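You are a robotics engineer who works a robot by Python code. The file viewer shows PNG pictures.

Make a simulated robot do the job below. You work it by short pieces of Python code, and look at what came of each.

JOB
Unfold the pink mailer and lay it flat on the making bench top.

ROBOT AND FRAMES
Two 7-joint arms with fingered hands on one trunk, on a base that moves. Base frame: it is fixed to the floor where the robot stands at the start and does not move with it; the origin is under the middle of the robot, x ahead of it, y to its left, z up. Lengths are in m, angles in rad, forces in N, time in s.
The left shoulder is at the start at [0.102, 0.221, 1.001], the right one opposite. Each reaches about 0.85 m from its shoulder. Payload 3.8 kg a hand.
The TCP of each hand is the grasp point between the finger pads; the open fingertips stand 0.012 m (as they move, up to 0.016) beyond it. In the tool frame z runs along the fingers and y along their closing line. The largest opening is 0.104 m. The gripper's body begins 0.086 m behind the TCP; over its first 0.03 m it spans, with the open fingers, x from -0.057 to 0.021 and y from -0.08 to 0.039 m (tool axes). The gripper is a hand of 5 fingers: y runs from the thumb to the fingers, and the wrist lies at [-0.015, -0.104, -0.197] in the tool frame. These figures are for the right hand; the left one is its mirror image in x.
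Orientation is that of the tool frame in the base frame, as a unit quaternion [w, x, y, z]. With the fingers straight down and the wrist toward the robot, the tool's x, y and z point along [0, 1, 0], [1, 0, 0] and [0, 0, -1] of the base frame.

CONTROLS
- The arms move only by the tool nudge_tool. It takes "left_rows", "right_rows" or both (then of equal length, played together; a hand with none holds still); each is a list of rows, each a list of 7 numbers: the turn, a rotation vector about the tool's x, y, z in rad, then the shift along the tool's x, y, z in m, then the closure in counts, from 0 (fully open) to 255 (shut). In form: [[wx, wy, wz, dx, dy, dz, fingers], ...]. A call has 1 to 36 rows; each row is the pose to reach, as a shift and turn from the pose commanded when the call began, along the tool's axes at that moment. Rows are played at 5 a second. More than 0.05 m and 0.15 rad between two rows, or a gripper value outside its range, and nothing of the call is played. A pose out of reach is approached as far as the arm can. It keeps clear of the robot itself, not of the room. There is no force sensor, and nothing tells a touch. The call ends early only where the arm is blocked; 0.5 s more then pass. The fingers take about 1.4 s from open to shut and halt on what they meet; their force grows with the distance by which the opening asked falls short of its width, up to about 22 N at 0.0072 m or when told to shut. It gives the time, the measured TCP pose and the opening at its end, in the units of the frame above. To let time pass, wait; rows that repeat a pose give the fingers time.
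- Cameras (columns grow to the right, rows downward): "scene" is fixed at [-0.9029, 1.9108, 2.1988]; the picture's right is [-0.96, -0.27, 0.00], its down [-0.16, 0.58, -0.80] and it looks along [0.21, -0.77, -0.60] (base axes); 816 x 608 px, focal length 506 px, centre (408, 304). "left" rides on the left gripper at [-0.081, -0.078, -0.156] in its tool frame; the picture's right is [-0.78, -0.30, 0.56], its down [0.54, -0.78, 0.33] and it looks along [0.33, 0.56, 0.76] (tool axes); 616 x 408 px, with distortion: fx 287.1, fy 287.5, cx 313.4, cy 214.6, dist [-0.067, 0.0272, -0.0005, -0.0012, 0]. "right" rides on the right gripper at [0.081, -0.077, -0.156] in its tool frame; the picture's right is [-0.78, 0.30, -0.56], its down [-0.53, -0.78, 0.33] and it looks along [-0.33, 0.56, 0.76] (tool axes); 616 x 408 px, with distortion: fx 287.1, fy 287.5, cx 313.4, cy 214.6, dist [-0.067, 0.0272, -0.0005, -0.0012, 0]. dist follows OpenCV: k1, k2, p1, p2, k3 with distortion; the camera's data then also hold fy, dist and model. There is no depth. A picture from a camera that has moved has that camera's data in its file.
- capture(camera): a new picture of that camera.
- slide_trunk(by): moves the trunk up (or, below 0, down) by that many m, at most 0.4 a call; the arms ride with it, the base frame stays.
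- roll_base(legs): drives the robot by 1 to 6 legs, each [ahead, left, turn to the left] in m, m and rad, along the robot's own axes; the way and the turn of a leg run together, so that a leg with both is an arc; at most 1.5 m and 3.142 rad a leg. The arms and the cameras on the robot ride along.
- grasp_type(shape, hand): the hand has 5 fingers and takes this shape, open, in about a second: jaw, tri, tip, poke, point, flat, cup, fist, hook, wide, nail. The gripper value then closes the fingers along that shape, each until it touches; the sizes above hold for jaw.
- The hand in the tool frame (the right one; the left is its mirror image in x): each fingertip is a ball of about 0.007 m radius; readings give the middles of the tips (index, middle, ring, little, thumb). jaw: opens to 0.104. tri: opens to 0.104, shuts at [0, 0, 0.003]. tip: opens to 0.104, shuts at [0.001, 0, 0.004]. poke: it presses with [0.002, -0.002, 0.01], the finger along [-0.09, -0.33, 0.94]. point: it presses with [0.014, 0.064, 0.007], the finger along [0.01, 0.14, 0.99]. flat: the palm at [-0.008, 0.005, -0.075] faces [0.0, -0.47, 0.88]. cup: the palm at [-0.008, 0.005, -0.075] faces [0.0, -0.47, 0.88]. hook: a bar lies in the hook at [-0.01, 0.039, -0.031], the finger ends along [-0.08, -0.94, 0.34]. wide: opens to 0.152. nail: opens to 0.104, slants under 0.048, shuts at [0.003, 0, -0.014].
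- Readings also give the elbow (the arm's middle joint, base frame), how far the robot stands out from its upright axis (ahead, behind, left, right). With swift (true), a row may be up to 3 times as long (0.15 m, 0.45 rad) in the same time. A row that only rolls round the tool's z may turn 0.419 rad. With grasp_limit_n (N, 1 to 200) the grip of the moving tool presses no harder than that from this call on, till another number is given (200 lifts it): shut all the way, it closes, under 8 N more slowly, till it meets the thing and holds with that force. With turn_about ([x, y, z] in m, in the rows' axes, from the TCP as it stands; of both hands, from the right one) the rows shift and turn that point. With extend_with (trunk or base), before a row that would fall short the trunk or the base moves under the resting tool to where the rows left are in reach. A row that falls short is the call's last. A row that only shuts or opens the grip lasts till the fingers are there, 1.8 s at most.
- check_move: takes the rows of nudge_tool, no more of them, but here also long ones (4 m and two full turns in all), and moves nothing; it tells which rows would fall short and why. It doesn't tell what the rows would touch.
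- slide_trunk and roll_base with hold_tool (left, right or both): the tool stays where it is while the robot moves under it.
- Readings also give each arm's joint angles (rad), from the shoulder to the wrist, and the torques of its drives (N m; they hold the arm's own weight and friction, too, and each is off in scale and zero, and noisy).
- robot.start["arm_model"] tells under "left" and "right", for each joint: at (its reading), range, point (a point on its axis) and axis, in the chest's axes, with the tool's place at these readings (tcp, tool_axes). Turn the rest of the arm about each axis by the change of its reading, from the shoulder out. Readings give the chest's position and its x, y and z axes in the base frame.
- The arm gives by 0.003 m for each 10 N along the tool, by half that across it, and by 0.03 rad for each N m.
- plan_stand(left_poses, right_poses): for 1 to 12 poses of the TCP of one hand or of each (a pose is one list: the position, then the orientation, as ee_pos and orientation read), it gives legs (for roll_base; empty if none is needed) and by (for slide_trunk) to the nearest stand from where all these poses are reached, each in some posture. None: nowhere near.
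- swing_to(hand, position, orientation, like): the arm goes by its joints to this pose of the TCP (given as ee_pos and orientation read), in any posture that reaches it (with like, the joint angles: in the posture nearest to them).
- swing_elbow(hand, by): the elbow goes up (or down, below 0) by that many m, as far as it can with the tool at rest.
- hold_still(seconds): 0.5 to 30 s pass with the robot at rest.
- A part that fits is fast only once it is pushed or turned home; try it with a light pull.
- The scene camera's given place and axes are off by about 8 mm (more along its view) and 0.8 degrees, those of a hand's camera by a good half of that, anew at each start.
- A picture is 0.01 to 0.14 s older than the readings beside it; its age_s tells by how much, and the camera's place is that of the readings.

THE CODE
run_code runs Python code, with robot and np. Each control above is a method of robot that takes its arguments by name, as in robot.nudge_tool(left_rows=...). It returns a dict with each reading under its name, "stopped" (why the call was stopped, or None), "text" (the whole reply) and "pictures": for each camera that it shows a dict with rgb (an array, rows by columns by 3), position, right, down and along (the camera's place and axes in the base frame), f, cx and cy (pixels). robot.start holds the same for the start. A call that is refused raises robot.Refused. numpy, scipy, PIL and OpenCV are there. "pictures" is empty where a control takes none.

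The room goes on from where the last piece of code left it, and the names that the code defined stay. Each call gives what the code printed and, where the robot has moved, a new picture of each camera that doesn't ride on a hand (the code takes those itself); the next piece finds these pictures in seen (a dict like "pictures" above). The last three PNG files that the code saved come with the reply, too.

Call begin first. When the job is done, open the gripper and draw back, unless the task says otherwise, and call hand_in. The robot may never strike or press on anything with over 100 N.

Request:
begin()

```text
The code runs in /workdir/runs/start0.
clock: 0.0
left_ee_pos: [0.3122, 0.4119, 1.0771]
left_orientation: [0.0, 0.707, 0.707, 0.001]
left_width: 0.1036
left_shape: jaw
left_fingertips: [[-0.0054, 0.0583, 0.0027], [0.0108, 0.0588, 0.0033], [0.0282, 0.0595, 0.0003], [0.0431, 0.0566, -0.019], [-0.0006, -0.0591, 0.0024]]
left_joint angles: [-0.49, 1.367, 1.976, 2.115, 1.831, -2.011, 0.393]
left_joint torques: [2.4, 7.96, 3.83, -1.09, -0.3, 0.64, -0.04]
left_elbow: [0.0694, 0.5123, 0.9877]
right_ee_pos: [0.4296, 0.0325, 1.0516]
right_orientation: [0.001, 0.707, 0.707, 0.0]
right_width: 0.1037
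right_shape: jaw
right_fingertips: [[0.0058, 0.0576, 0.0029], [-0.0111, 0.0591, 0.0042], [-0.0277, 0.059, -0.0005], [-0.0427, 0.0569, -0.0188], [0.0004, -0.0588, 0.0027]]
right_joint angles: [2.492, 0.374, -1.335, 1.899, -1.548, 1.791, -1.62]
right_joint torques: [10.93, 1.5, 6.09, -3.64, -0.8, -0.06, -0.04]
right_elbow: [0.3327, -0.3012, 1.1623]
trunk travel left (down, up): [-0.1, 0.356]
robot x, y, heading: [0.0027, -0.0001, 0.004]
stands out: [0.506, 0.316, 0.577, 0.359]
chest position: [0.0649, 0.0005, 1.0143]
chest axes: [[0.9459, 0.0, -0.3245], [0.0, 1.0, -0.0001], [0.3245, 0.0001, 0.9459]]
at 0 s; pictures: scene
```

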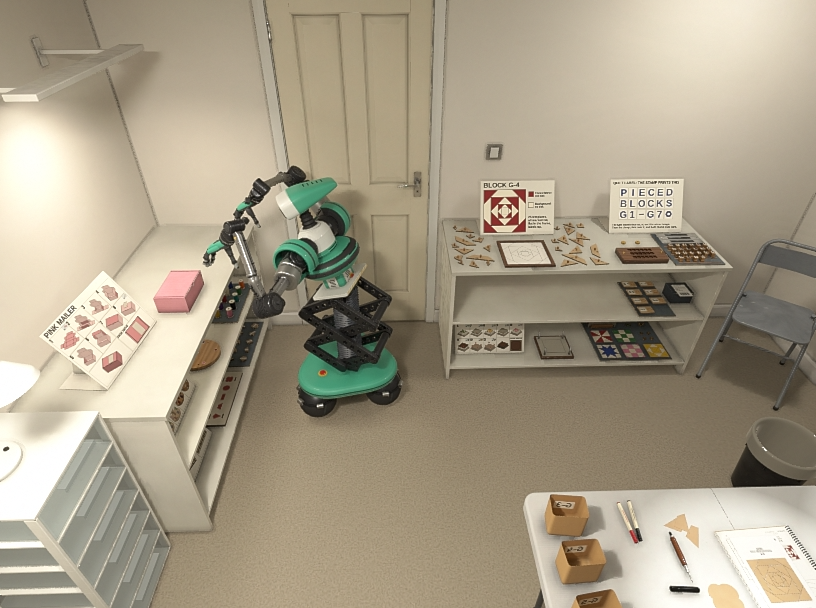

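```python
from PIL import Image
import json
print(robot.start.keys())
print(robot.start['arm_model'])
def save(p,name,scale=1,crop=None):
    im=Image.fromarray(p['rgb'] if isinstance(p,dict) else p)
    if crop: im=im.crop(crop)
    if scale!=1: im=im.resize((int(im.width*scale),int(im.height*scale)),Image.LANCZOS)
    im.save(name)
r=robot.capture(camera='left'); pl=r['pictures']['left']; save(pl,'l.png',2)
r=robot.capture(camera='right'); pr=r['pictures']['right']; save(pr,'r.png',2)
ps=robot.start['pictures']['scene']; save(ps,'s.png',4,(20,220,280,420))
print({k:v for k,v in pl.items() if k!='rgb'})
print({k:v for k,v in pr.items() if k!='rgb'})
print({k:v for k,v in ps.items() if k!='rgb'})
```

```text
dict_keys(['stopped', 'text', 'clock', 'left_ee_pos', 'left_orientation', 'left_width', 'left_shape', 'left_fingertips', 'left_joint angles', 'left_joint torques', 'left_elbow', 'right_ee_pos', 'right_orientation', 'right_width', 'right_shape', 'right_fingertips', 'right_joint angles', 'right_joint torques', 'right_elbow', 'trunk travel left (down, up)', 'robot x, y, heading', 'stands out', 'chest position', 'chest axes', 'pictures', 'arm_model'])
{'left': {'at': [-0.49114, 1.36729, 1.97484, 2.11516, 1.83033, -2.0101, 0.39305], 'range': [[-1.15192, 2.96706], [-0.40143, 2.56563], [-2.56563, 2.56563], [0.03491, 2.51327], [-2.86234, 2.86234], [-2.00713, 2.00713], [-3.00197, 3.00197]], 'point': [[0.0397, 0.152, 0.0002], [0.0397, 0.221, 0.0002], [0.0313, 0.3068, -0.0154], [0.0141, 0.5125, -0.0229], [0.0251, 0.5036, 0.0853], [0.0509, 0.4259, 0.2927], [0.0965, 0.4259, 0.2619]], 'axis': [[0.0, -1.0, -0.0001], [0.8819, 0.0001, -0.4715], [0.0954, -0.9794, 0.1782], [0.9924, 0.0795, -0.0939], [-0.1159, 0.3482, -0.9302], [-0.2147, -0.9232, -0.3188], [-0.8284, -0.0008, 0.5601]],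 'slides': [False, False, False, False, False, False, False], 'tcp': [0.2137, 0.4111, 0.14], 'tool_axes': [[0.0001, 1.0, 0.0016], [0.9459, -0.0006, 0.3245], [0.3245, 0.0015, -0.9459]]}, 'right': {'at': [2.49303, 0.37402, -1.33483, 1.89892, -1.54863, 1.79158, -1.62019], 'range': [[-1.15192, 2.96706], [-0.40143, 2.56563], [-2.56563, 2.56563], [0.03491, 2.51327], [-2.86234, 2.86234], [-2.00713, 2.00713], [-3.00197, 3.00197]], 'point': [[0.0397, -0.1522, 0.0002], [0.0397, -0.2212, 0.0002], [0.0889, -0.2532, 0.0652], [0.2047, -0.3012, 0.2294], [0.2045, -0.2005, 0.2713], [0.17, 0.0168, 0.3076], [0.2156, 0.0168, 0.2768]], 'axis': [[0.0, -1.0, -0.0001], [0.7971, 0.0001, -0.6039], [0.5621, -0.3655, 0.7419], [-0.8266, -0.2176, 0.519], [-0.1544, 0.9745, 0.1627], [-0.5594, 0.0495, -0.8274], [0.8284, 0.0001, -0.5601]], 'slides': [False, False, False, False, False, False, False], 'tcp': [0.3328, 0.0319, 0.1549], 'tool_axes': [[-0.0001, 1.0, 0.0002], [0.9459, 0.0, 0.3245], [0.3245, 0.0002, -0.9459]]}}
{'position': array([0.2357, 0.3295, 1.2335]), 'right': array([-0.2956, -0.7749, -0.5586]), 'down': array([-0.7767,  0.5354, -0.3318]), 'along': array([ 0.5562,  0.3358, -0.7601]), 'f': 287.1, 'cx': 313.4, 'cy': 214.6, 'fy': 287.5, 'dist': array([-0.067 ,  0.0272, -0.0005, -0.0012,  0.    ]), 'model': 'radial', 'age_s': 0.044}
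{'position': array([0.3513, 0.1151, 1.2076]), 'right': array([ 0.2957, -0.7754,  0.5579]), 'down': array([-0.7766, -0.5352, -0.3322]), 'along': array([ 0.5562, -0.3352, -0.7605]), 'f': 287.1, 'cx': 313.4, 'cy': 214.6, 'fy': 287.5, 'dist': array([-0.067 ,  0.0272, -0.0005, -0.0012,  0.    ]), 'model': 'radial', 'age_s': 0.042}
{'position': array([-0.9029,  1.9108,  2.1988]), 'right': array([-0.9637, -0.2669,  0.    ]), 'down': array([-0.1596,  0.576 , -0.8017]), 'along': array([ 0.214 , -0.7726, -0.5977]), 'f': 505.5, 'cx': 408.0, 'cy': 304.0, 'age_s': 0.083}
at 0 s; pictures: l.png, r.png, s.png
```

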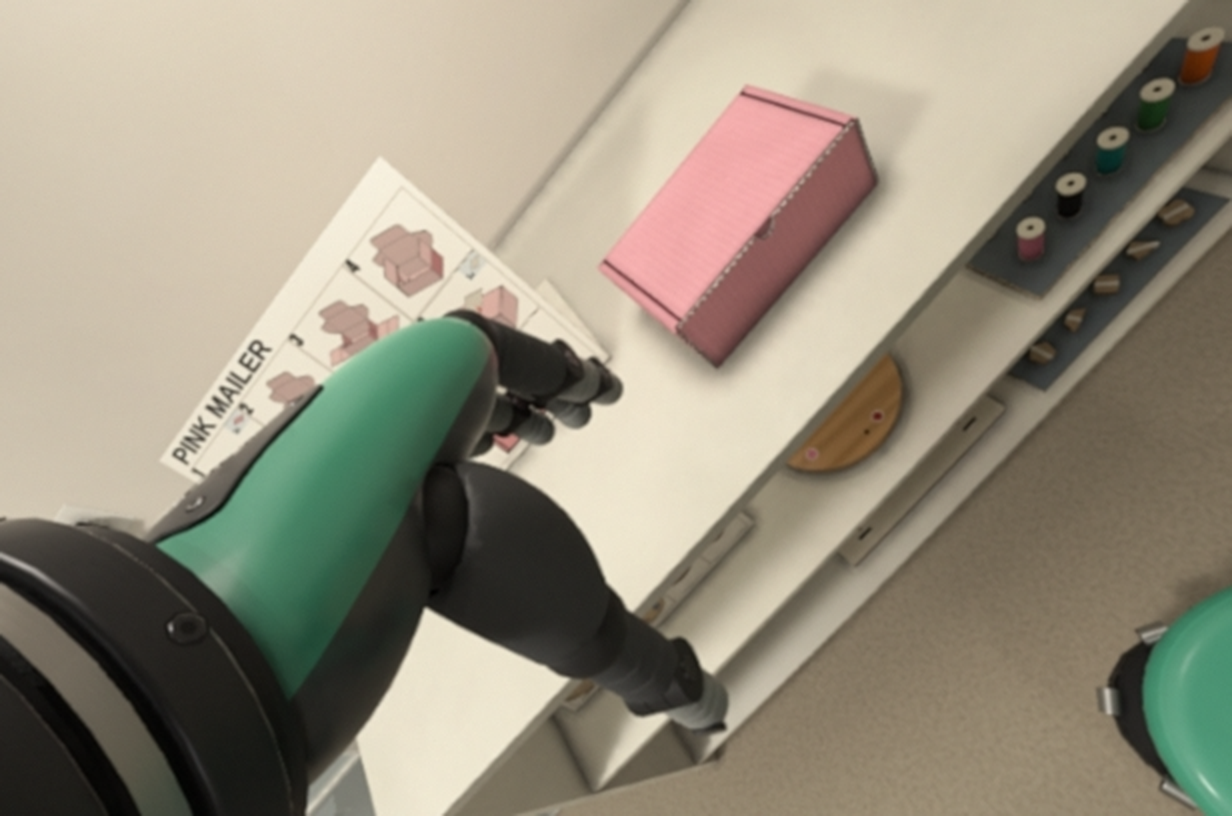

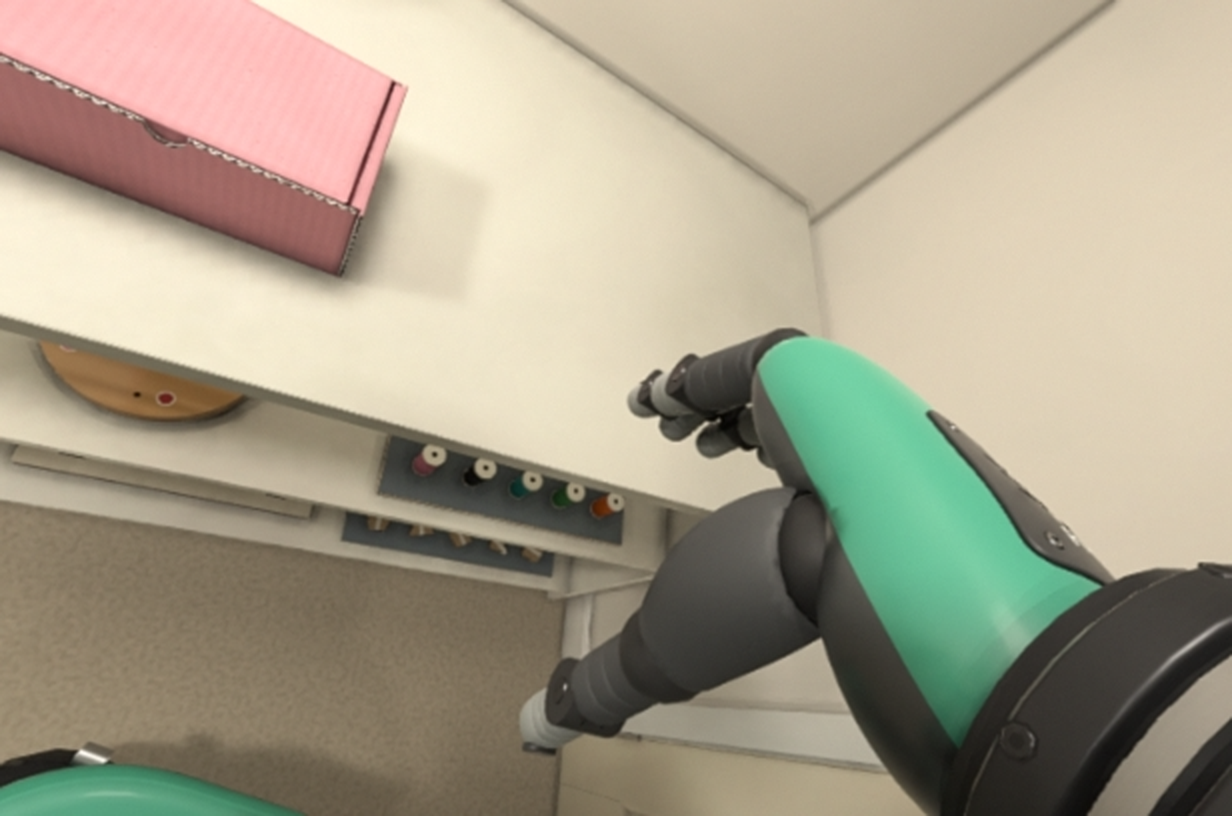

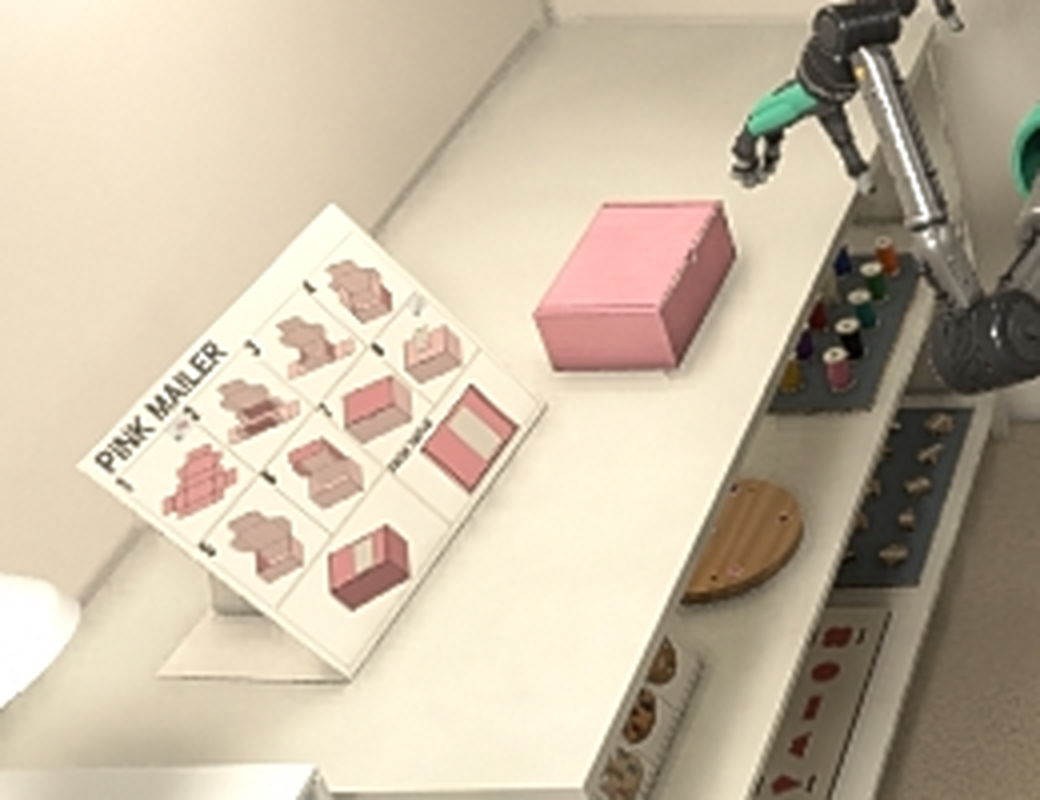

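```python
import cv2
from scipy.spatial.transform import Rotation as Ro, Slerp
np.set_printoptions(precision=4,suppress=True,linewidth=160)
def q2R(q): return Ro.from_quat([q[1],q[2],q[3],q[0]]).as_matrix()
def R2q(R):
    q=Ro.from_matrix(R).as_quat(); return [float(q[3]),float(q[0]),float(q[1]),float(q[2])]
def camK(p): return np.array([[p['f'],0,p['cx']],[0,p.get('fy',p['f']),p['cy']],[0,0,1.]])
def camR(p): return np.array([p['right'],p['down'],p['along']]).T
def ray(p,uv):
    d=np.array(p.get('dist',np.zeros(5)),float)
    n=cv2.undistortPoints(np.array([[uv]],float),camK(p),d)[0,0]
    v=camR(p)@np.array([n[0],n[1],1]); return np.array(p['position'],float),v/np.linalg.norm(v)
def proj(p,X):
    X=np.atleast_2d(np.array(X,float)); Xc=(X-p['position'])@camR(p)
    d=np.array(p.get('dist',np.zeros(5)),float)
    return cv2.projectPoints(Xc,np.zeros(3),np.zeros(3),camK(p),d)[0][:,0]
def tri(obs):
    A=np.zeros((3,3));b=np.zeros(3);rs=[]
    for p,uv in obs:
        o,v=ray(p,uv);M=np.eye(3)-np.outer(v,v);A+=M;b+=M@o;rs.append((o,M))
    X=np.linalg.solve(A,b); return X,[round(float(np.linalg.norm(M@(X-o))),4) for o,M in rs]
def onz(p,uv,z):
    o,v=ray(p,uv);return o+v*(z-o[2])/v[2]
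def onplane(p,uv,P,n):
    o,v=ray(p,uv);return o+v*np.dot(np.array(P)-o,n)/np.dot(v,n)
h=lambda a,b:(a/2-0.25,b/2-0.25)
s4=lambda a,b:(20+a/4-0.375,220+b/4-0.375)
print('front right top',tri([(pl,h(857,119)),(pr,h(364,212)),(ps,s4(721,202))]))
print('front right top',tri([(pl,h(857,119)),(pr,h(364,212))]))
print('back right top',tri([(pl,h(746,86)),(pr,h(407,87))]))
print('front right bot',tri([(pl,h(877,182)),(pr,h(342,276))]))
print('notch',tri([(pl,h(766,229)),(pr,h(167,133))]))
print('front left top',tri([(pl,h(677,334)),(ps,s4(659,311))]))
print('back left top',tri([(pl,h(599,268)),(ps,s4(535,314))]))
print('front left bot',tri([(pl,h(717,366)),(ps,s4(673,371))]))
```

```text
front right top (array([0.6159, 0.203 , 0.8755]), [0.004, 0.0022, 0.005])
front right top (array([0.623 , 0.2036, 0.8714]), [0.0012, 0.0012])
back right top (array([0.7522, 0.2455, 0.8704]), [0.0024, 0.0024])
front right bot (array([0.6224, 0.2041, 0.7945]), [0.0027, 0.0027])
notch (array([0.5882, 0.3091, 0.8689]), [0.0016, 0.0016])
front left top (array([0.5498, 0.4149, 0.8729]), [0.0014, 0.0014])
back left top (array([0.6808, 0.4553, 0.8719]), [0.0014, 0.0014])
front left bot (array([0.5605, 0.414 , 0.7863]), [0.0033, 0.0033])
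at 0 s; pictures: none, as the robot has not moved
```

```python
Z=0.792
for n,p,uv in [('edge L1',pl,h(1188,0)),('edge L2',pl,h(800,440)),('edge L3',pl,h(445,812)),('edge R1',pr,h(0,315)),('edge R2',pr,h(700,508)),
  ('wall L',pl,h(690,0)),('wall L2',pl,h(495,243)),('wall R',pr,h(505,0)),('corner R',pr,h(808,208)),
  ('card br',pl,h(610,358)),('card foot',pl,h(548,280)),
  ('s card br',ps,s4(548,405)),('s card bl',ps,s4(348,680)),('s foot',ps,s4(160,675)),('s bench fl',ps,s4(585,790)),('s corner',ps,s4(548,22))]:
    print(n,onz(p,uv,Z))
print(tri([(pl,h(381,157)),(ps,s4(332,203))]),tri([(pl,h(160,460)),(ps,s4(77,465))]),tri([(pl,h(610,358)),(ps,s4(548,405))]))
```

```text
edge L1 [ 0.5896 -0.0285  0.792 ]
edge L2 [0.4494 0.3818 0.792 ]
edge L3 [0.3017 0.8535 0.792 ]
edge R1 [0.471  0.3205 0.792 ]
edge R2 [ 0.6271 -0.1714  0.792 ]
wall L [1.1072 0.2017 0.792 ]
wall L2 [0.98   0.6177 0.792 ]
wall R [1.0741 0.2788 0.792 ]
corner R [ 1.2296 -0.2287  0.792 ]
card br [0.6522 0.5134 0.792 ]
card foot [0.8288 0.5542 0.792 ]
s card br [0.6468 0.5126 0.792 ]
s card bl [0.5576 0.9213 0.792 ]
s foot [0.7347 0.9636 0.792 ]
s bench fl [0.2555 0.9769 0.792 ]
s corner [ 1.2347 -0.2614  0.792 ]
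(array([0.7919, 0.5458, 1.0513]), [0.0034, 0.0034]) (array([0.7043, 0.9516, 1.0468]), [0.0034, 0.0034]) (array([0.6487, 0.5123, 0.7929]), [0.0019, 0.0019])
at 0 s; pictures: none, as the robot has not moved
```

```python
TH=np.radians(17.6)
B=Ro.from_euler('z',TH).as_matrix()   # bench->base
def W(p): return B@np.array(p,float)
def Bn(p): return B.T@np.array(p,float)
last=dict(robot.start)
def upd(r):
    global last
    last=r
    if r.get('stopped'): print('STOPPED:',r['stopped'])
    return r
def pose(hand,r=None):
    r=r or last
    return Bn(r[hand+'_ee_pos']), B.T@q2R(r[hand+'_orientation'])
CAMP={'left':np.array([-0.081,-0.078,-0.156]),'right':np.array([0.081,-0.077,-0.156])}
CAMR={}
for hd,p in (('left',pl),('right',pr)):
    Rt=q2R(robot.start[hd+'_orientation']); CAMR[hd]=Rt.T@camR(p); CAMP[hd]=Rt.T@(p['position']-np.array(robot.start[hd+'_ee_pos']))
print(CAMP,CAMR)
def tob(p):
    q=dict(p)
    for k in ('position','right','down','along'): q[k]=Bn(p[k])
    return q
def cap(cam):
    r=robot.capture(camera=cam); return tob(r['pictures'][cam])
bl,br_,bs=tob(pl),tob(pr),tob(ps)
for n,X in [('card tr',[0.7919,0.5458,1.0513]),('card tl',[0.7043,0.9516,1.0468]),('card br',[0.6487,0.5123,0.7929]),('card bl',[0.5576,0.9213,0.792]),('FR',[0.623,0.2036,0.8714]),('BR',[0.7522,0.2455,0.8704]),('FL',[0.5498,0.4149,0.8729]),('BL',[0.6808,0.4553,0.8719])]: print(n,Bn(X))
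print(pose('left'),pose('right'))
print(robot.start['text'])
```

```text
{'left': array([-0.0822, -0.0763, -0.1566]), 'right': array([ 0.0824, -0.0781, -0.1562])} {'left': array([[-0.7757,  0.5349,  0.3347],
       [-0.2964, -0.7772,  0.5551],
       [ 0.5571,  0.3315,  0.7614]]), 'right': array([[-0.7762, -0.5347, -0.3341],
       [ 0.2965, -0.7771,  0.5551],
       [-0.5564,  0.3319,  0.7618]])}
card tr [0.9199 0.2808 1.0513]
card tl [0.9591 0.6941 1.0468]
card br [0.7732 0.2922 0.7929]
card bl [0.8101 0.7096 0.792 ]
FR [0.6554 0.0057 0.8714]
BR [0.7912 0.0066 0.8704]
FL [0.6495 0.2292 0.8729]
BL [0.7866 0.2281 0.8719]
(array([0.4221, 0.2982, 1.0771]), array([[ 0.3024,  0.9532,  0.0018],
       [ 0.9532, -0.3024,  0.0009],
       [ 0.0014,  0.0014, -1.    ]])) (array([ 0.4193, -0.0989,  1.0516]), array([[ 0.3024,  0.9532,  0.0009],
       [ 0.9532, -0.3024, -0.0018],
       [-0.0014,  0.0014, -1.    ]]))
clock: 0.0
left_ee_pos: [0.3122, 0.4119, 1.0771]
left_orientation: [0.0, 0.707, 0.707, 0.001]
left_width: 0.1036
left_shape: jaw
left_fingertips: [[-0.0054, 0.0583, 0.0027], [0.0108, 0.0588, 0.0033], [0.0282, 0.0595, 0.0003], [0.0431, 0.0566, -0.019], [-0.0006, -0.0591, 0.0024]]
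left_joint angles: [-0.49, 1.367, 1.976, 2.115, 1.831, -2.011, 0.393]
left_joint torques: [2.4, 7.96, 3.83, -1.09, -0.3, 0.64, -0.04]
left_elbow: [0.0694, 0.5123, 0.9877]
right_ee_pos: [0.4296, 0.0325, 1.0516]
right_orientation: [0.001, 0.707, 0.707, 0.0]
right_width: 0.1037
right_shape: jaw
right_fingertips: [[0.0058, 0.0576, 0.0029], [-0.0111, 0.0591, 0.0042], [-0.0277, 0.059, -0.0005], [-0.0427, 0.0569, -0.0188], [0.0004, -0.0588, 0.0027]]
right_joint angles: [2.492, 0.374, -1.335, 1.899, -1.548, 1.791, -1.62]
right_joint torques: [10.93, 1.5, 6.09, -3.64, -0.8, -0.06, -0.04]
right_elbow: [0.3327, -0.3012, 1.1623]
trunk travel left (down, up): [-0.1, 0.356]
robot x, y, heading: [0.0027, -0.0001, 0.004]
stands out: [0.506, 0.316, 0.577, 0.359]
chest position: [0.0649, 0.0005, 1.0143]
chest axes: [[0.9459, 0.0, -0.3245], [0.0, 1.0, -0.0001], [0.3245, 0.0001, 0.9459]]
at 0 s; pictures: none, as the robot has not moved
```

```python
cmd={}; grip={'left':0,'right':0}
def sync(hands=('left','right')):
    for hd in hands: cmd[hd]=pose(hd)
sync()
def interp(p0,R0,g0,wps,step=0.03,rstep=0.12):
    out=[]
    for (p,R,g,*n) in wps:
        p=np.array(p0 if p is None else p,float); R=R0 if R is None else R; g=g0 if g is None else g
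        rv=Ro.from_matrix(R0.T@R).as_rotvec()
        k=n[0] if n else max(1,int(np.ceil(max(np.linalg.norm(p-p0)/step,np.linalg.norm(rv)/rstep))))
        for i in range(1,k+1):
            t=i/k; out.append((p0+(p-p0)*t,R0@Ro.from_rotvec(rv*t).as_matrix(),g))
        p0,R0,g0=p,R,g
    return out
def torows(hd,seq):
    p0,R0=cmd[hd]
    return [[*map(float,Ro.from_matrix(R0.T@R).as_rotvec()),*map(float,R0.T@(p-p0)),float(g)] for p,R,g in seq]
def play(seqs,verbose=True,**kw):
    n=max(len(s) for s in seqs.values())
    seqs={k:s+[s[-1]]*(n-len(s)) for k,s in seqs.items()}
    for i in range(0,n,36):
        a={hd+'_rows':torows(hd,s[i:i+36]) for hd,s in seqs.items()}
        r=upd(robot.nudge_tool(**a,**kw))
        bad=False
        for hd,s in seqs.items():
            p,R,g=s[i:i+36][-1]; pm,Rm=pose(hd); grip[hd]=g
            e=pm-p; er=np.linalg.norm(Ro.from_matrix(R.T@Rm).as_rotvec())
            if r['stopped'] or np.linalg.norm(e)>0.012: cmd[hd]=(pm,Rm); bad=True
            else: cmd[hd]=(p,R)
            if verbose or bad: print(hd,'at',pm,'err',e,round(er,3),'w',r[hd+'_width'])
        if bad:
            print(r['text'][:400] if not r['stopped'] else ''); return False
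    return True
def mv(hd,*wps,step=0.03,rstep=0.12,**kw):
    return play({hd:interp(*cmd[hd],grip[hd],wps,step,rstep)},**kw)
def chk(hd,*wps):
    seq=[];p0,R0=cmd[hd]
    for p,R,*_ in wps:
        p0=p0 if p is None else np.array(p,float);R0=R0 if R is None else R;seq.append((p0,R0,grip[hd]))
    r=robot.check_move(**{hd+'_rows':torows(hd,seq)}); print(r['text'])
    return r
def swing(hd,p,R,**kw):
    r=upd(robot.swing_to(hand=hd,position=[float(x) for x in W(p)],orientation=R2q(B@R),**kw)); sync([hd]); print(hd,pose(hd)[0],r[hd+'_joint angles'],'elbow',Bn(r[hd+'_elbow'])); return r
def base():
    x,y,t=last['robot x, y, heading']; return Bn([x,y,0])[:2],np.degrees(t-TH)
r=upd(robot.slide_trunk(by=0.15)); 
r=upd(robot.roll_base(legs=[[0,0,float(TH)]])); sync()
print(r['text']); print(base(),pose('left'),pose('right'))
```

```text
clock: 3.9
left_ee_pos: [0.1712, 0.487, 1.2273]
left_orientation: [0.0, 0.588, 0.809, -0.001]
left_width: 0.1036
left_shape: jaw
left_fingertips: [[-0.0054, 0.0583, 0.0027], [0.0108, 0.0588, 0.0033], [0.0282, 0.0595, 0.0003], [0.0431, 0.0566, -0.019], [-0.0006, -0.0591, 0.0024]]
left_joint angles: [0.033, 1.391, 1.115, 2.089, 1.644, -1.969, 0.387]
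left_joint torques: [4.15, 12.34, 4.7, -0.89, -0.27, 0.63, 0.01]
left_elbow: [-0.1069, 0.5024, 1.1475]
right_ee_pos: [0.4002, 0.1613, 1.2028]
right_orientation: [0.0, 0.589, 0.808, -0.002]
right_width: 0.1037
right_shape: jaw
right_fingertips: [[0.0058, 0.0576, 0.0029], [-0.0111, 0.0591, 0.0042], [-0.0277, 0.059, -0.0005], [-0.0427, 0.0569, -0.0188], [0.0004, -0.0588, 0.0027]]
right_joint angles: [2.147, 0.36, -1.354, 1.796, -1.705, 1.756, -1.737]
right_joint torques: [12.4, 1.66, 6.94, -2.48, -0.77, -0.2, -0.04]
right_elbow: [0.3716, -0.1916, 1.3056]
trunk travel left (down, up): [-0.25, 0.207]
robot x, y, heading: [-0.0024, -0.0007, 0.315]
stands out: [0.506, 0.351, 0.577, 0.359]
chest position: [0.0028, 0.0009, 1.1776]
chest axes: [[0.9456, 0.3049, -0.1134], [-0.3068, 0.9518, 0.0003], [0.1081, 0.0345, 0.9935]]
(array([-0.0025,  0.0001]), np.float64(0.4481705466209293)) (array([0.3104, 0.4124, 1.2273]), array([[-0.0066,  1.    , -0.0016],
       [ 1.    ,  0.0066, -0.0012],
       [-0.0012, -0.0016, -1.    ]])) (array([0.4302, 0.0327, 1.2028]), array([[-0.0038,  1.    , -0.0032],
       [ 1.    ,  0.0038, -0.0024],
       [-0.0024, -0.0032, -1.    ]]))
at 4 s; pictures: scene
```

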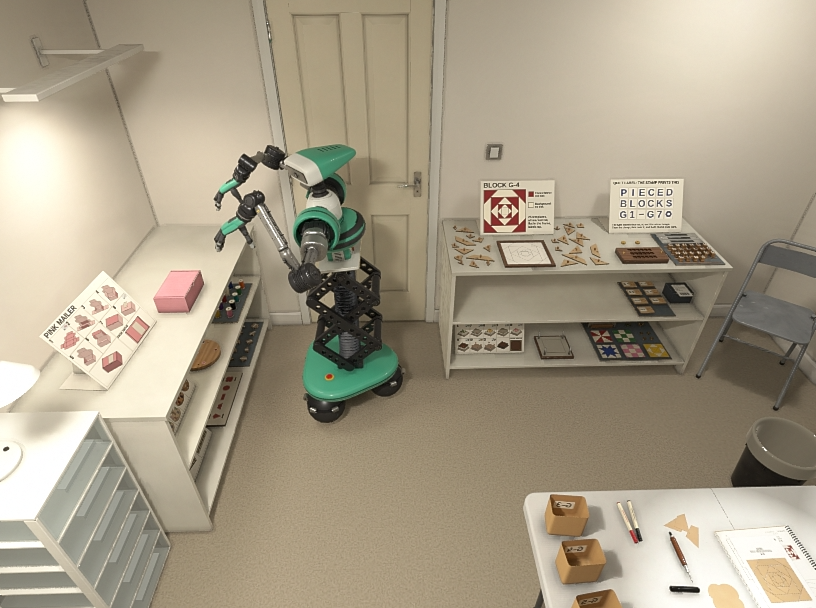

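```python
RD=np.array([[0,1,0],[1,0,0],[0,0,-1.]]).T
def Rz(d): return Ro.from_euler('z',d,degrees=True).as_matrix()
def Ry(d): return Ro.from_euler('y',d,degrees=True).as_matrix()
def Rx(d): return Ro.from_euler('x',d,degrees=True).as_matrix()
def ori(yaw=0,pitch=0,roll=0):
    # pitch>0: fingers tilt toward tool-forward; roll>0: fingers tilt to the left
    return Rz(yaw)@Ry(-pitch)@Rx(roll)@RD
def vcam(hd,p,R):
    Rc=R@CAMR[hd]; return dict(position=np.array(p)+R@CAMP[hd],right=Rc[:,0],down=Rc[:,1],along=Rc[:,2],f=287.1,fy=287.5,cx=313.4,cy=214.6,dist=pl['dist'])
def lookpose(hd,R,target,dist,uv=(313,130)):
    c=vcam(hd,np.zeros(3),R); o,v=ray(c,uv)
    return np.array(target)-v*dist-o
card=np.array([[0.9199,0.2808,1.0513],[0.9591,0.6941,1.0468],[0.7732,0.2922,0.7929],[0.8101,0.7096,0.792]])
cc=card.mean(0)
for yaw,pitch,roll in [(0,20,0),(20,10,0),(20,20,-20),(0,20,-20),(30,10,0)]:
    R=ori(yaw,pitch,roll); p=lookpose('left',R,cc,0.36,(340,100)); c=vcam('left',p,R)
    print(yaw,pitch,roll,p,c['position'],proj(c,card).round().tolist())
```

```text
0 20 0 [0.6507 0.5609 0.9167] [0.5255 0.4787 1.0378] [[448.0, -224.0], [168.0, 106.0], [604.0, 97.0], [280.0, 275.0]]
20 10 0 [0.6433 0.4843 0.954 ] [0.5752 0.372  1.095 ] [[583.0, -418.0], [179.0, 64.0], [592.0, 162.0], [275.0, 231.0]]
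20 20 -20 [0.6428 0.5051 0.8913] [0.5272 0.4379 1.0299] [[557.0, -171.0], [182.0, 35.0], [565.0, 200.0], [227.0, 237.0]]
0 20 -20 [0.66   0.5807 0.8913] [0.5283 0.557  1.0299] [[479.0, -117.0], [141.0, 52.0], [551.0, 157.0], [228.0, 272.0]]
30 10 0 [0.6484 0.4458 0.954 ] [0.6008 0.3235 1.095 ] [[662.0, -509.0], [194.0, 44.0], [580.0, 197.0], [276.0, 213.0]]
at 4 s; pictures: none, as the robot has not moved
```

```python
R=ori(0,25,-20); p=lookpose('left',R,cc,0.40,(345,150)); print(p,proj(vcam('left',p,R),card).round().tolist())
chk('left',([0.5,0.52,1.1],ori(0,15,-10)),(p,R))
```

```text
[0.641  0.5704 0.9424] [[455.0, -18.0], [176.0, 110.0], [534.0, 198.0], [245.0, 299.0]]
every row is in reach
left fingertips at the last pose, as now bent (base frame): [[0.491, 0.747, 0.966], [0.49, 0.763, 0.961], [0.487, 0.78, 0.959], [0.473, 0.797, 0.969], [0.389, 0.721, 0.916]]
at 4 s; pictures: scene
```

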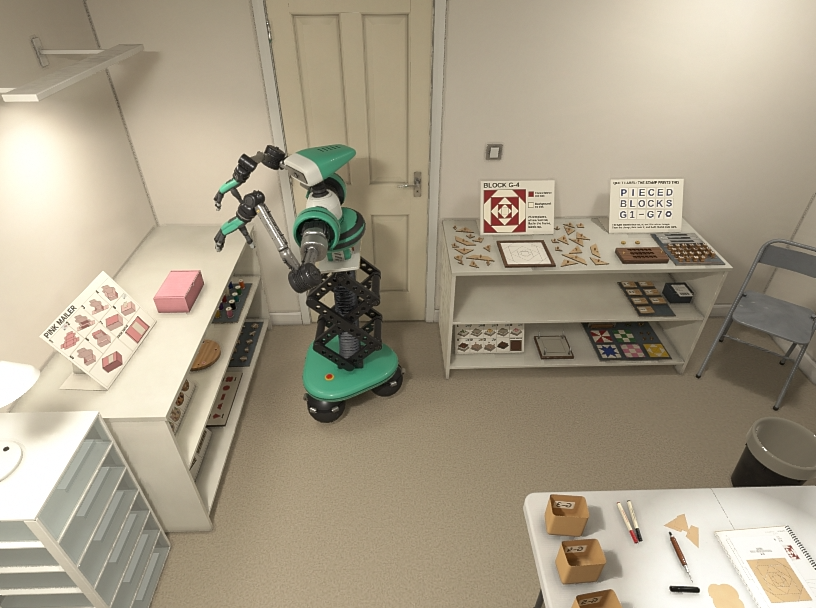

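```python
mv('left',([0.5,0.52,1.1],ori(0,15,-10),0),(p,R,0))
c1=cap('left')
def rect(c,tl,tr,bl_,w,hh):
    a,b=np.meshgrid(np.linspace(-.03,1.03,w),np.linspace(-.03,1.03,hh))
    X=tl+a[...,None]*(tr-tl)+b[...,None]*(bl_-tl)
    uv=proj(c,X.reshape(-1,3)).reshape(hh,w,2).astype(np.float32)
    return cv2.remap(c['rgb'],uv[...,0],uv[...,1],cv2.INTER_CUBIC)
save(c1,'a.png',2); save(rect(c1,card[1],card[0],card[3],1300,940),'b.png')
```

```text
left at [0.6416 0.5713 0.9426] err [0.0006 0.0009 0.0002] 0.004 w 0.1036
at 9 s; pictures: scene, a.png, b.png
```

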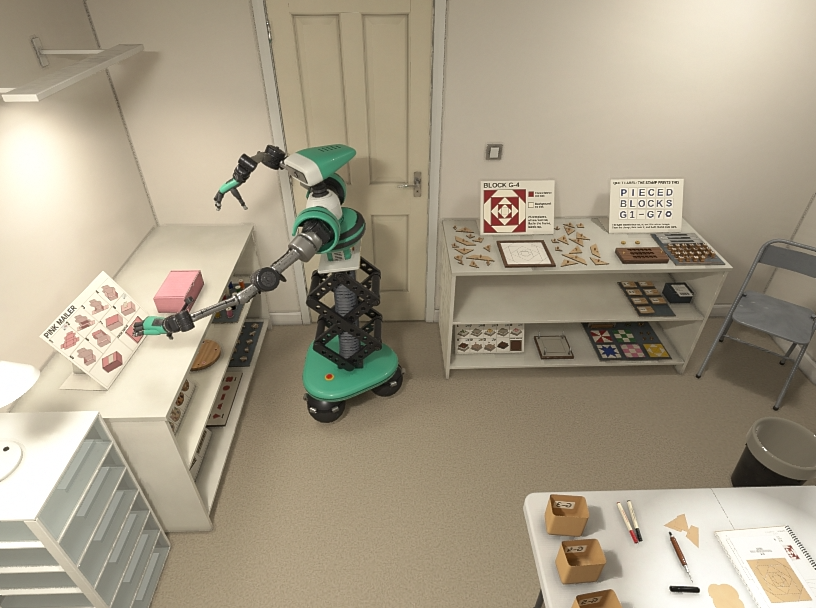

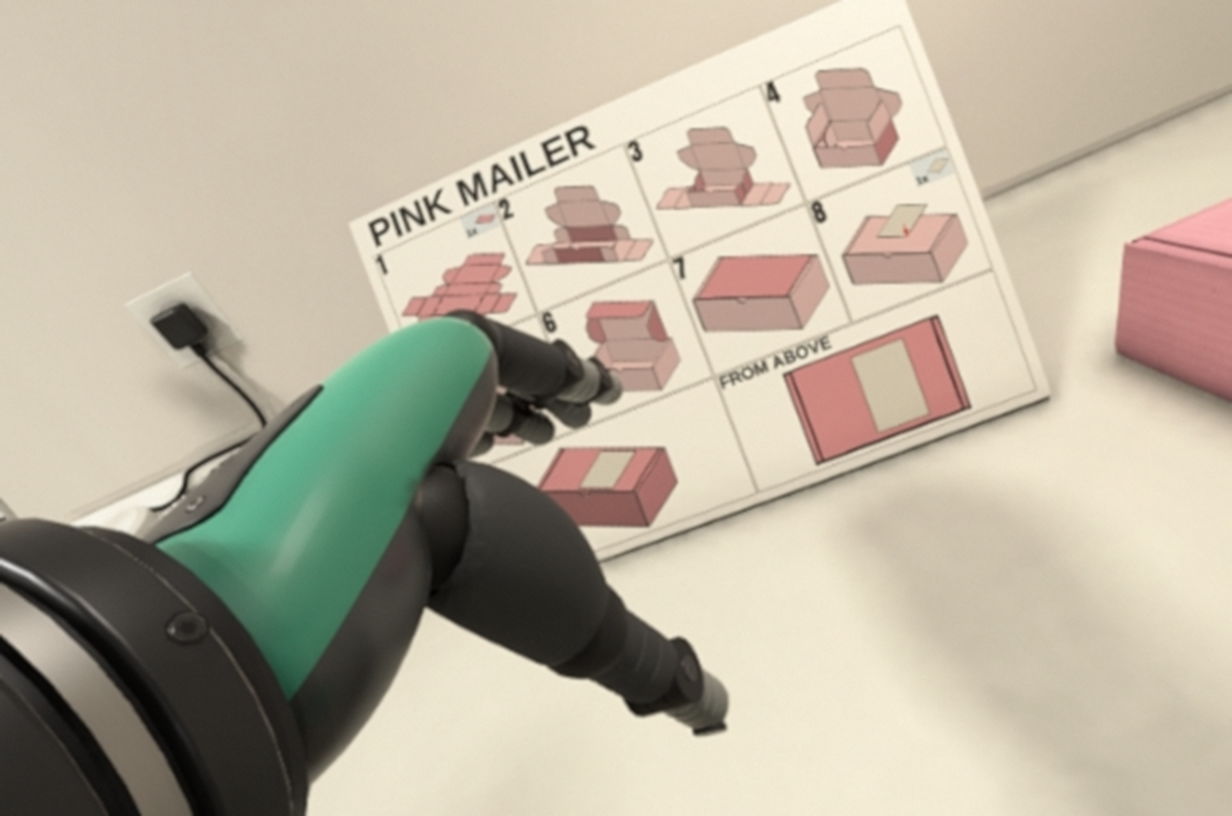

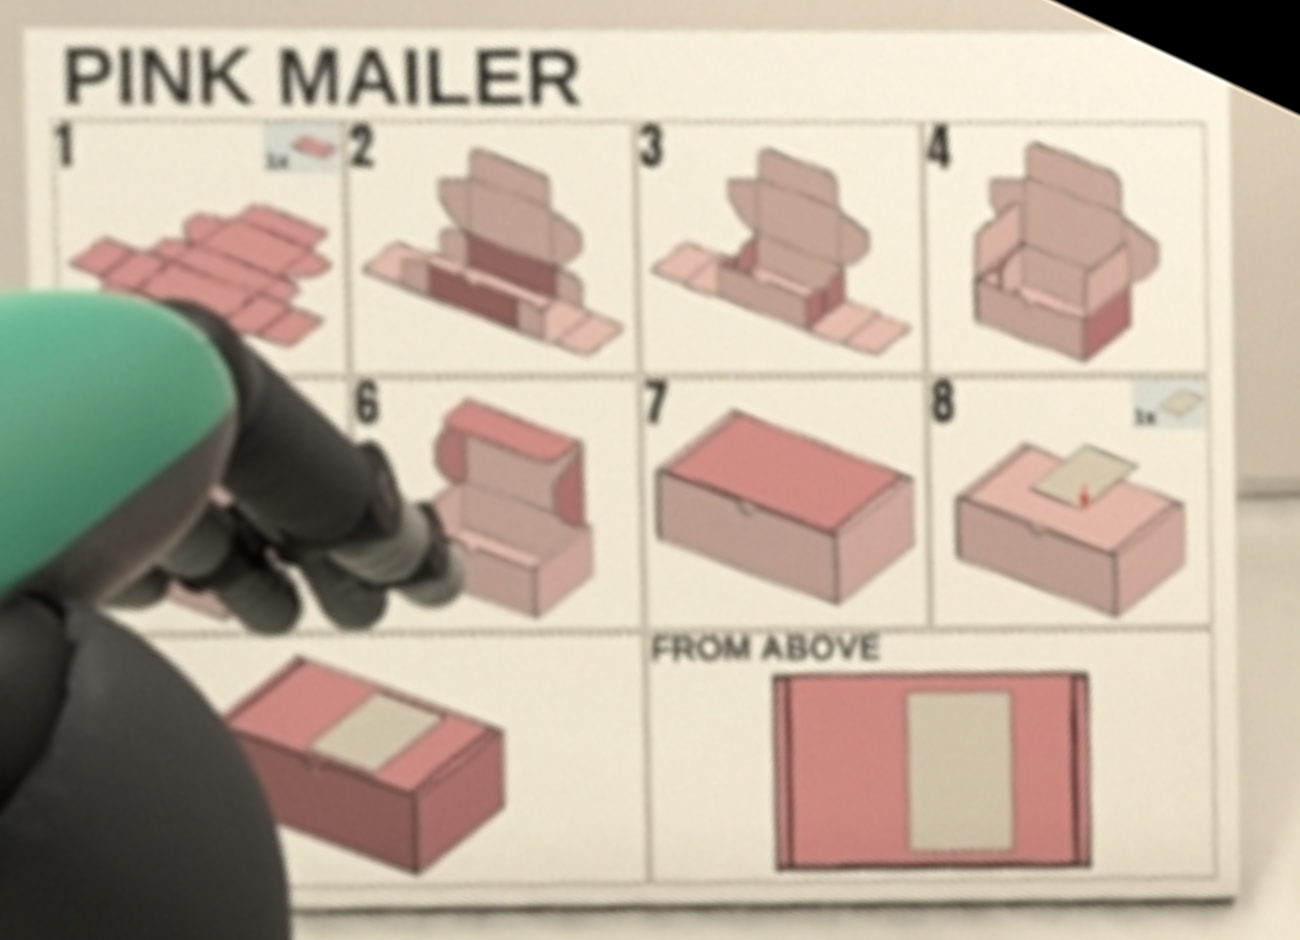

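```python
t=card[1]+0.27*(card[0]-card[1])+0.35*(card[3]-card[1])
R=ori(0,35,-20); p=lookpose('left',R,t,0.29,(370,110)); print(p)
print([p+R@np.array(x) for x in last['left_fingertips']])
r=chk('left',(p,R))
```

```text
[0.7807 0.6845 0.8924]
[array([0.8288, 0.6785, 0.9252]), array([0.8328, 0.6935, 0.9205]), array([0.8351, 0.7109, 0.9183]), array([0.8253, 0.7315, 0.9274]), array([0.7335, 0.6831, 0.8568])]
left hand would fall short: row 1 (row 1: the arm is stretched; short by 0.182 m and 0.175 rad; no clear posture reaches the last pose from here; it does with the base 0.141 m ahead and 0.141 to the left and the trunk moved by -0.15; with extend_with the robot looks for a place from which the rows are in reach)
left fingertips at the last pose, as now bent (base frame): [[0.586, 0.896, 0.925], [0.585, 0.913, 0.92], [0.582, 0.93, 0.919], [0.567, 0.947, 0.928], [0.493, 0.874, 0.857]]
at 9 s; pictures: scene
```

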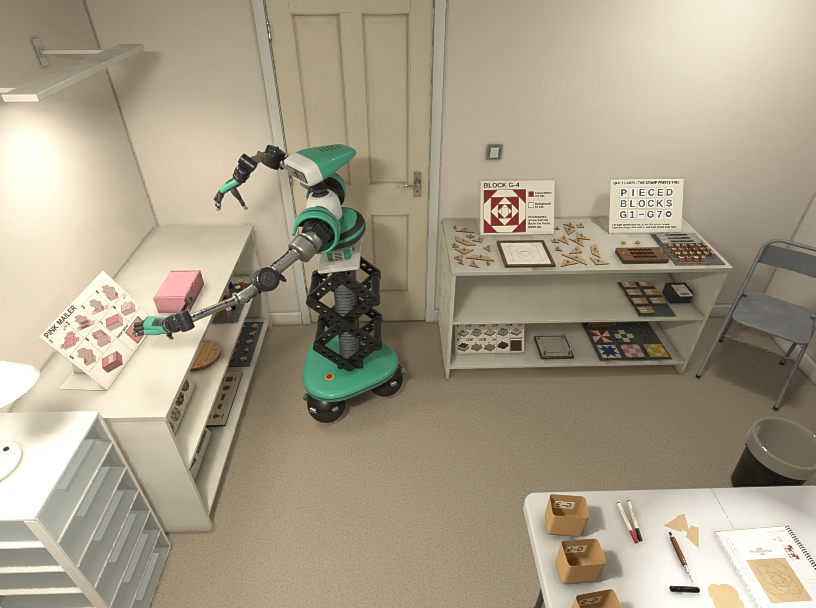

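```python
R=ori(22,22,-20); p=np.array([0.66,0.60,0.94]); print(proj(vcam('left',p,R),card).round().tolist())
r=chk('left',(p,R))
if 'every row' in r['text']:
    mv('left',(p,R,0)); c2=cap('left'); save(c2,'a.png',2); save(rect(c2,card[1],card[0],card[3],1300,940),'b.png')
```

```text
[[792.0, -208.0], [263.0, 53.0], [719.0, 243.0], [299.0, 261.0]]
every row is in reach
left fingertips at the last pose, as now bent (base frame): [[0.494, 0.801, 0.961], [0.487, 0.815, 0.955], [0.477, 0.829, 0.954], [0.458, 0.841, 0.964], [0.407, 0.737, 0.916]]
left at [0.66   0.5987 0.9398] err [ 0.     -0.0013 -0.0002] 0.01 w 0.1036
at 10 s; pictures: scene, a.png, b.png
```

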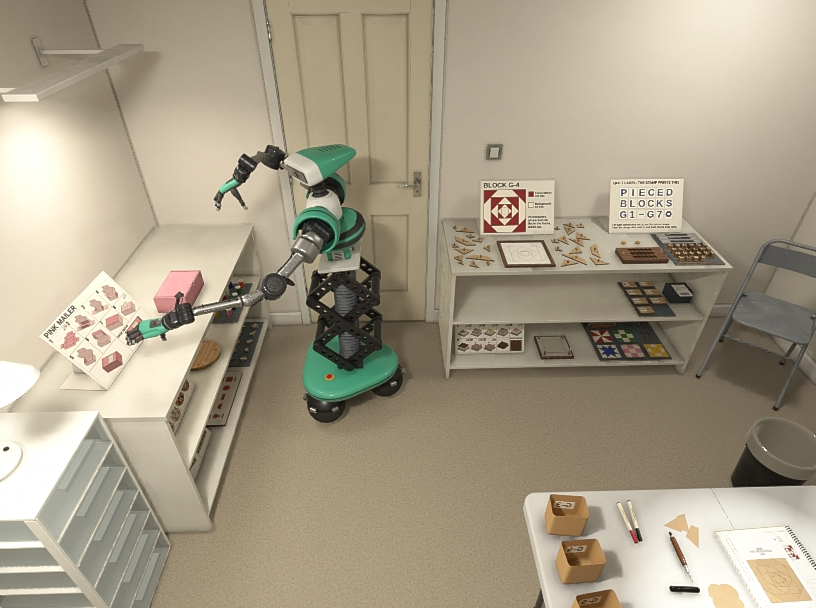

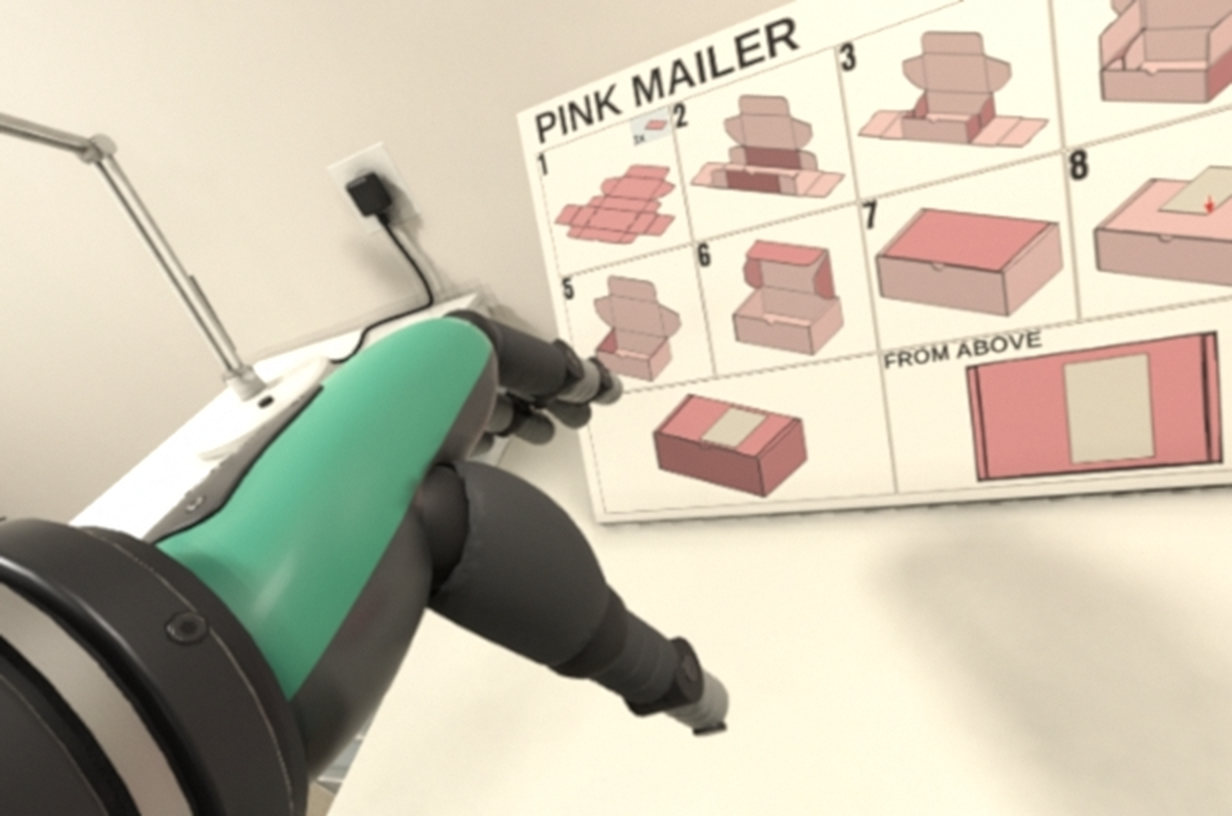

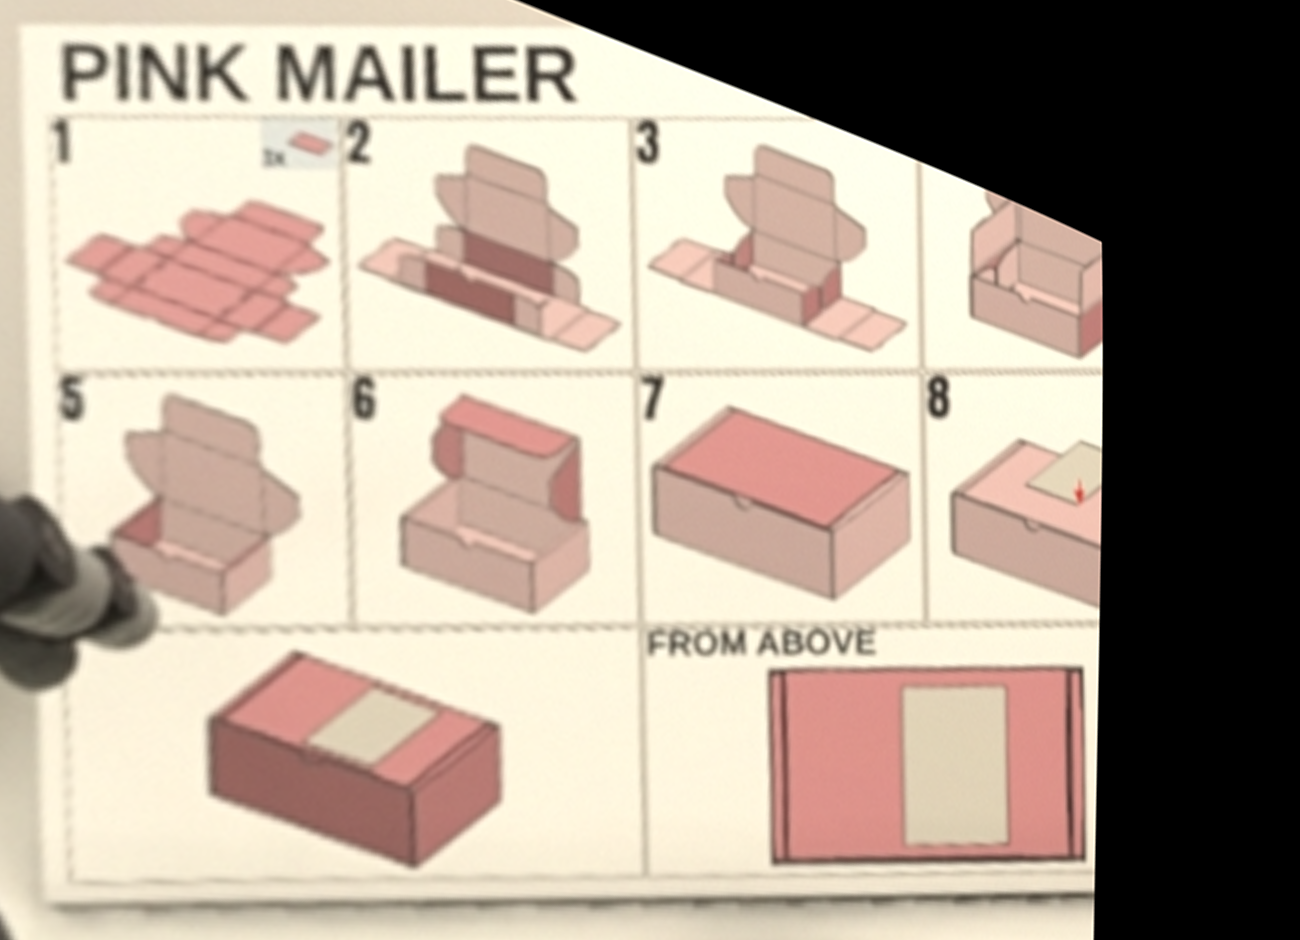

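```python
mv('left',([0.55,0.5,1.05],ori(0,15,0),0),([0.45,0.30,1.10],ori(0,15,0),0))
r=upd(robot.roll_base(legs=[[0.14,0.03,0]])); sync(); print(base(), r['stands out'])
print(pose('left')[0],pose('right')[0],Bn(r['left_elbow']),Bn(r['right_elbow']),r['left_joint angles'],r['right_joint angles'])
```

```text
left at [0.4483 0.2997 1.0981] err [-0.0017 -0.0003 -0.0019] 0.004 w 0.1036
(array([0.1378, 0.0295]), np.float64(0.04710009002935267)) [0.521, 0.371, 0.57, 0.358]
[0.5912 0.33   1.0987] [0.5713 0.0622 1.2019] [0.162  0.5224 1.2885] [ 0.4354 -0.266   1.3081] [0.545, 1.99, -0.225, 2.384, 1.279, -0.801, 0.983] [2.145, 0.36, -1.354, 1.796, -1.705, 1.756, -1.737]
at 16 s; pictures: scene
```

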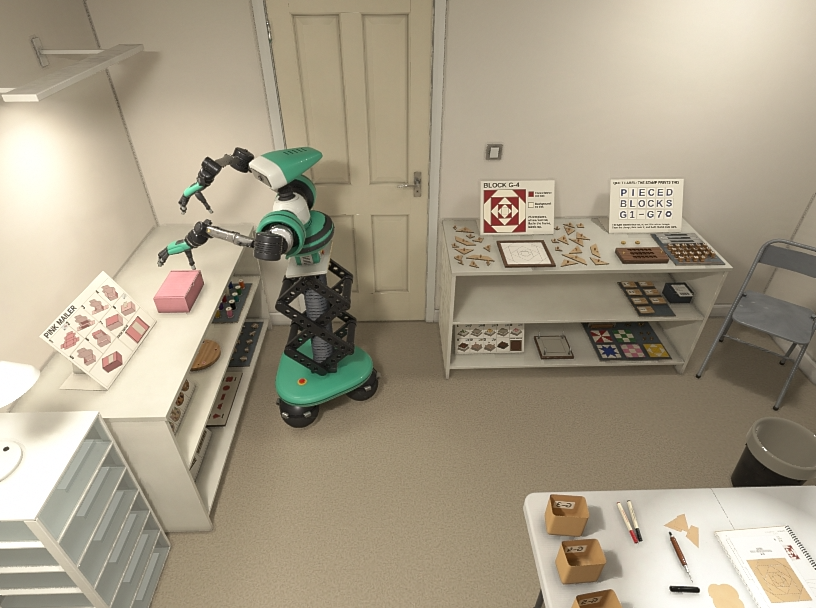

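```python
R=ori(20,15,0); p=lookpose('right',R,[0.66,0.11,0.85],0.25,(220,170)); print(p,vcam('right',p,R)['position'])
r=chk('right',([0.57,-0.05,1.05],R),(p,R))
print([p+R@np.array(x) for x in last['right_fingertips']])
```

```text
[0.6228 0.0079 0.8866] [0.4857 0.0456 1.0173]
every row is in reach
right fingertips at the last pose, as now bent (base frame): [[0.631, 0.237, 0.899], [0.642, 0.224, 0.898], [0.652, 0.21, 0.902], [0.656, 0.194, 0.92], [0.545, 0.163, 0.87]]
[array([0.6738, 0.0326, 0.8987]), array([0.6812, 0.0173, 0.8978]), array([0.6857, 0.0013, 0.9023]), array([ 0.6844, -0.0151,  0.9195]), array([ 0.5699, -0.011 ,  0.8688])]
at 16 s; pictures: scene
```

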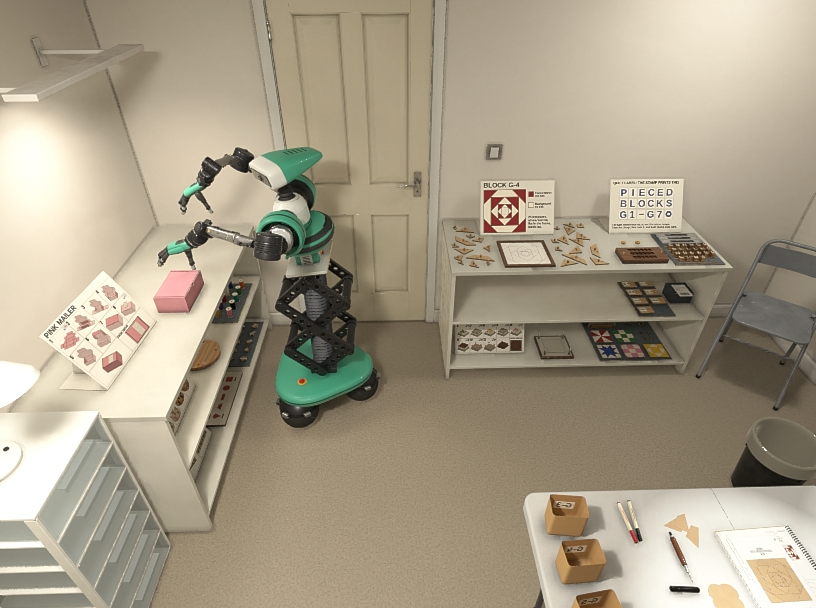

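```python
mv('right',([0.57,-0.05,1.05],R,0),(p+[0,0,0.012],R,0))
c3=cap('right'); c4=cap('left'); save(c3,'a.png',2); save(c4,'b.png',2)
print(Bn(last['right_elbow']),last['right_joint angles'])
```

```text
right at [0.6214 0.0098 0.8972] err [-0.0013  0.0019 -0.0014] 0.004 w 0.1037
[ 0.4082 -0.3721  1.1255] [1.492, 0.764, -1.744, 2.155, -2.768, 1.086, -1.737]
at 19 s; pictures: scene, a.png, b.png
```

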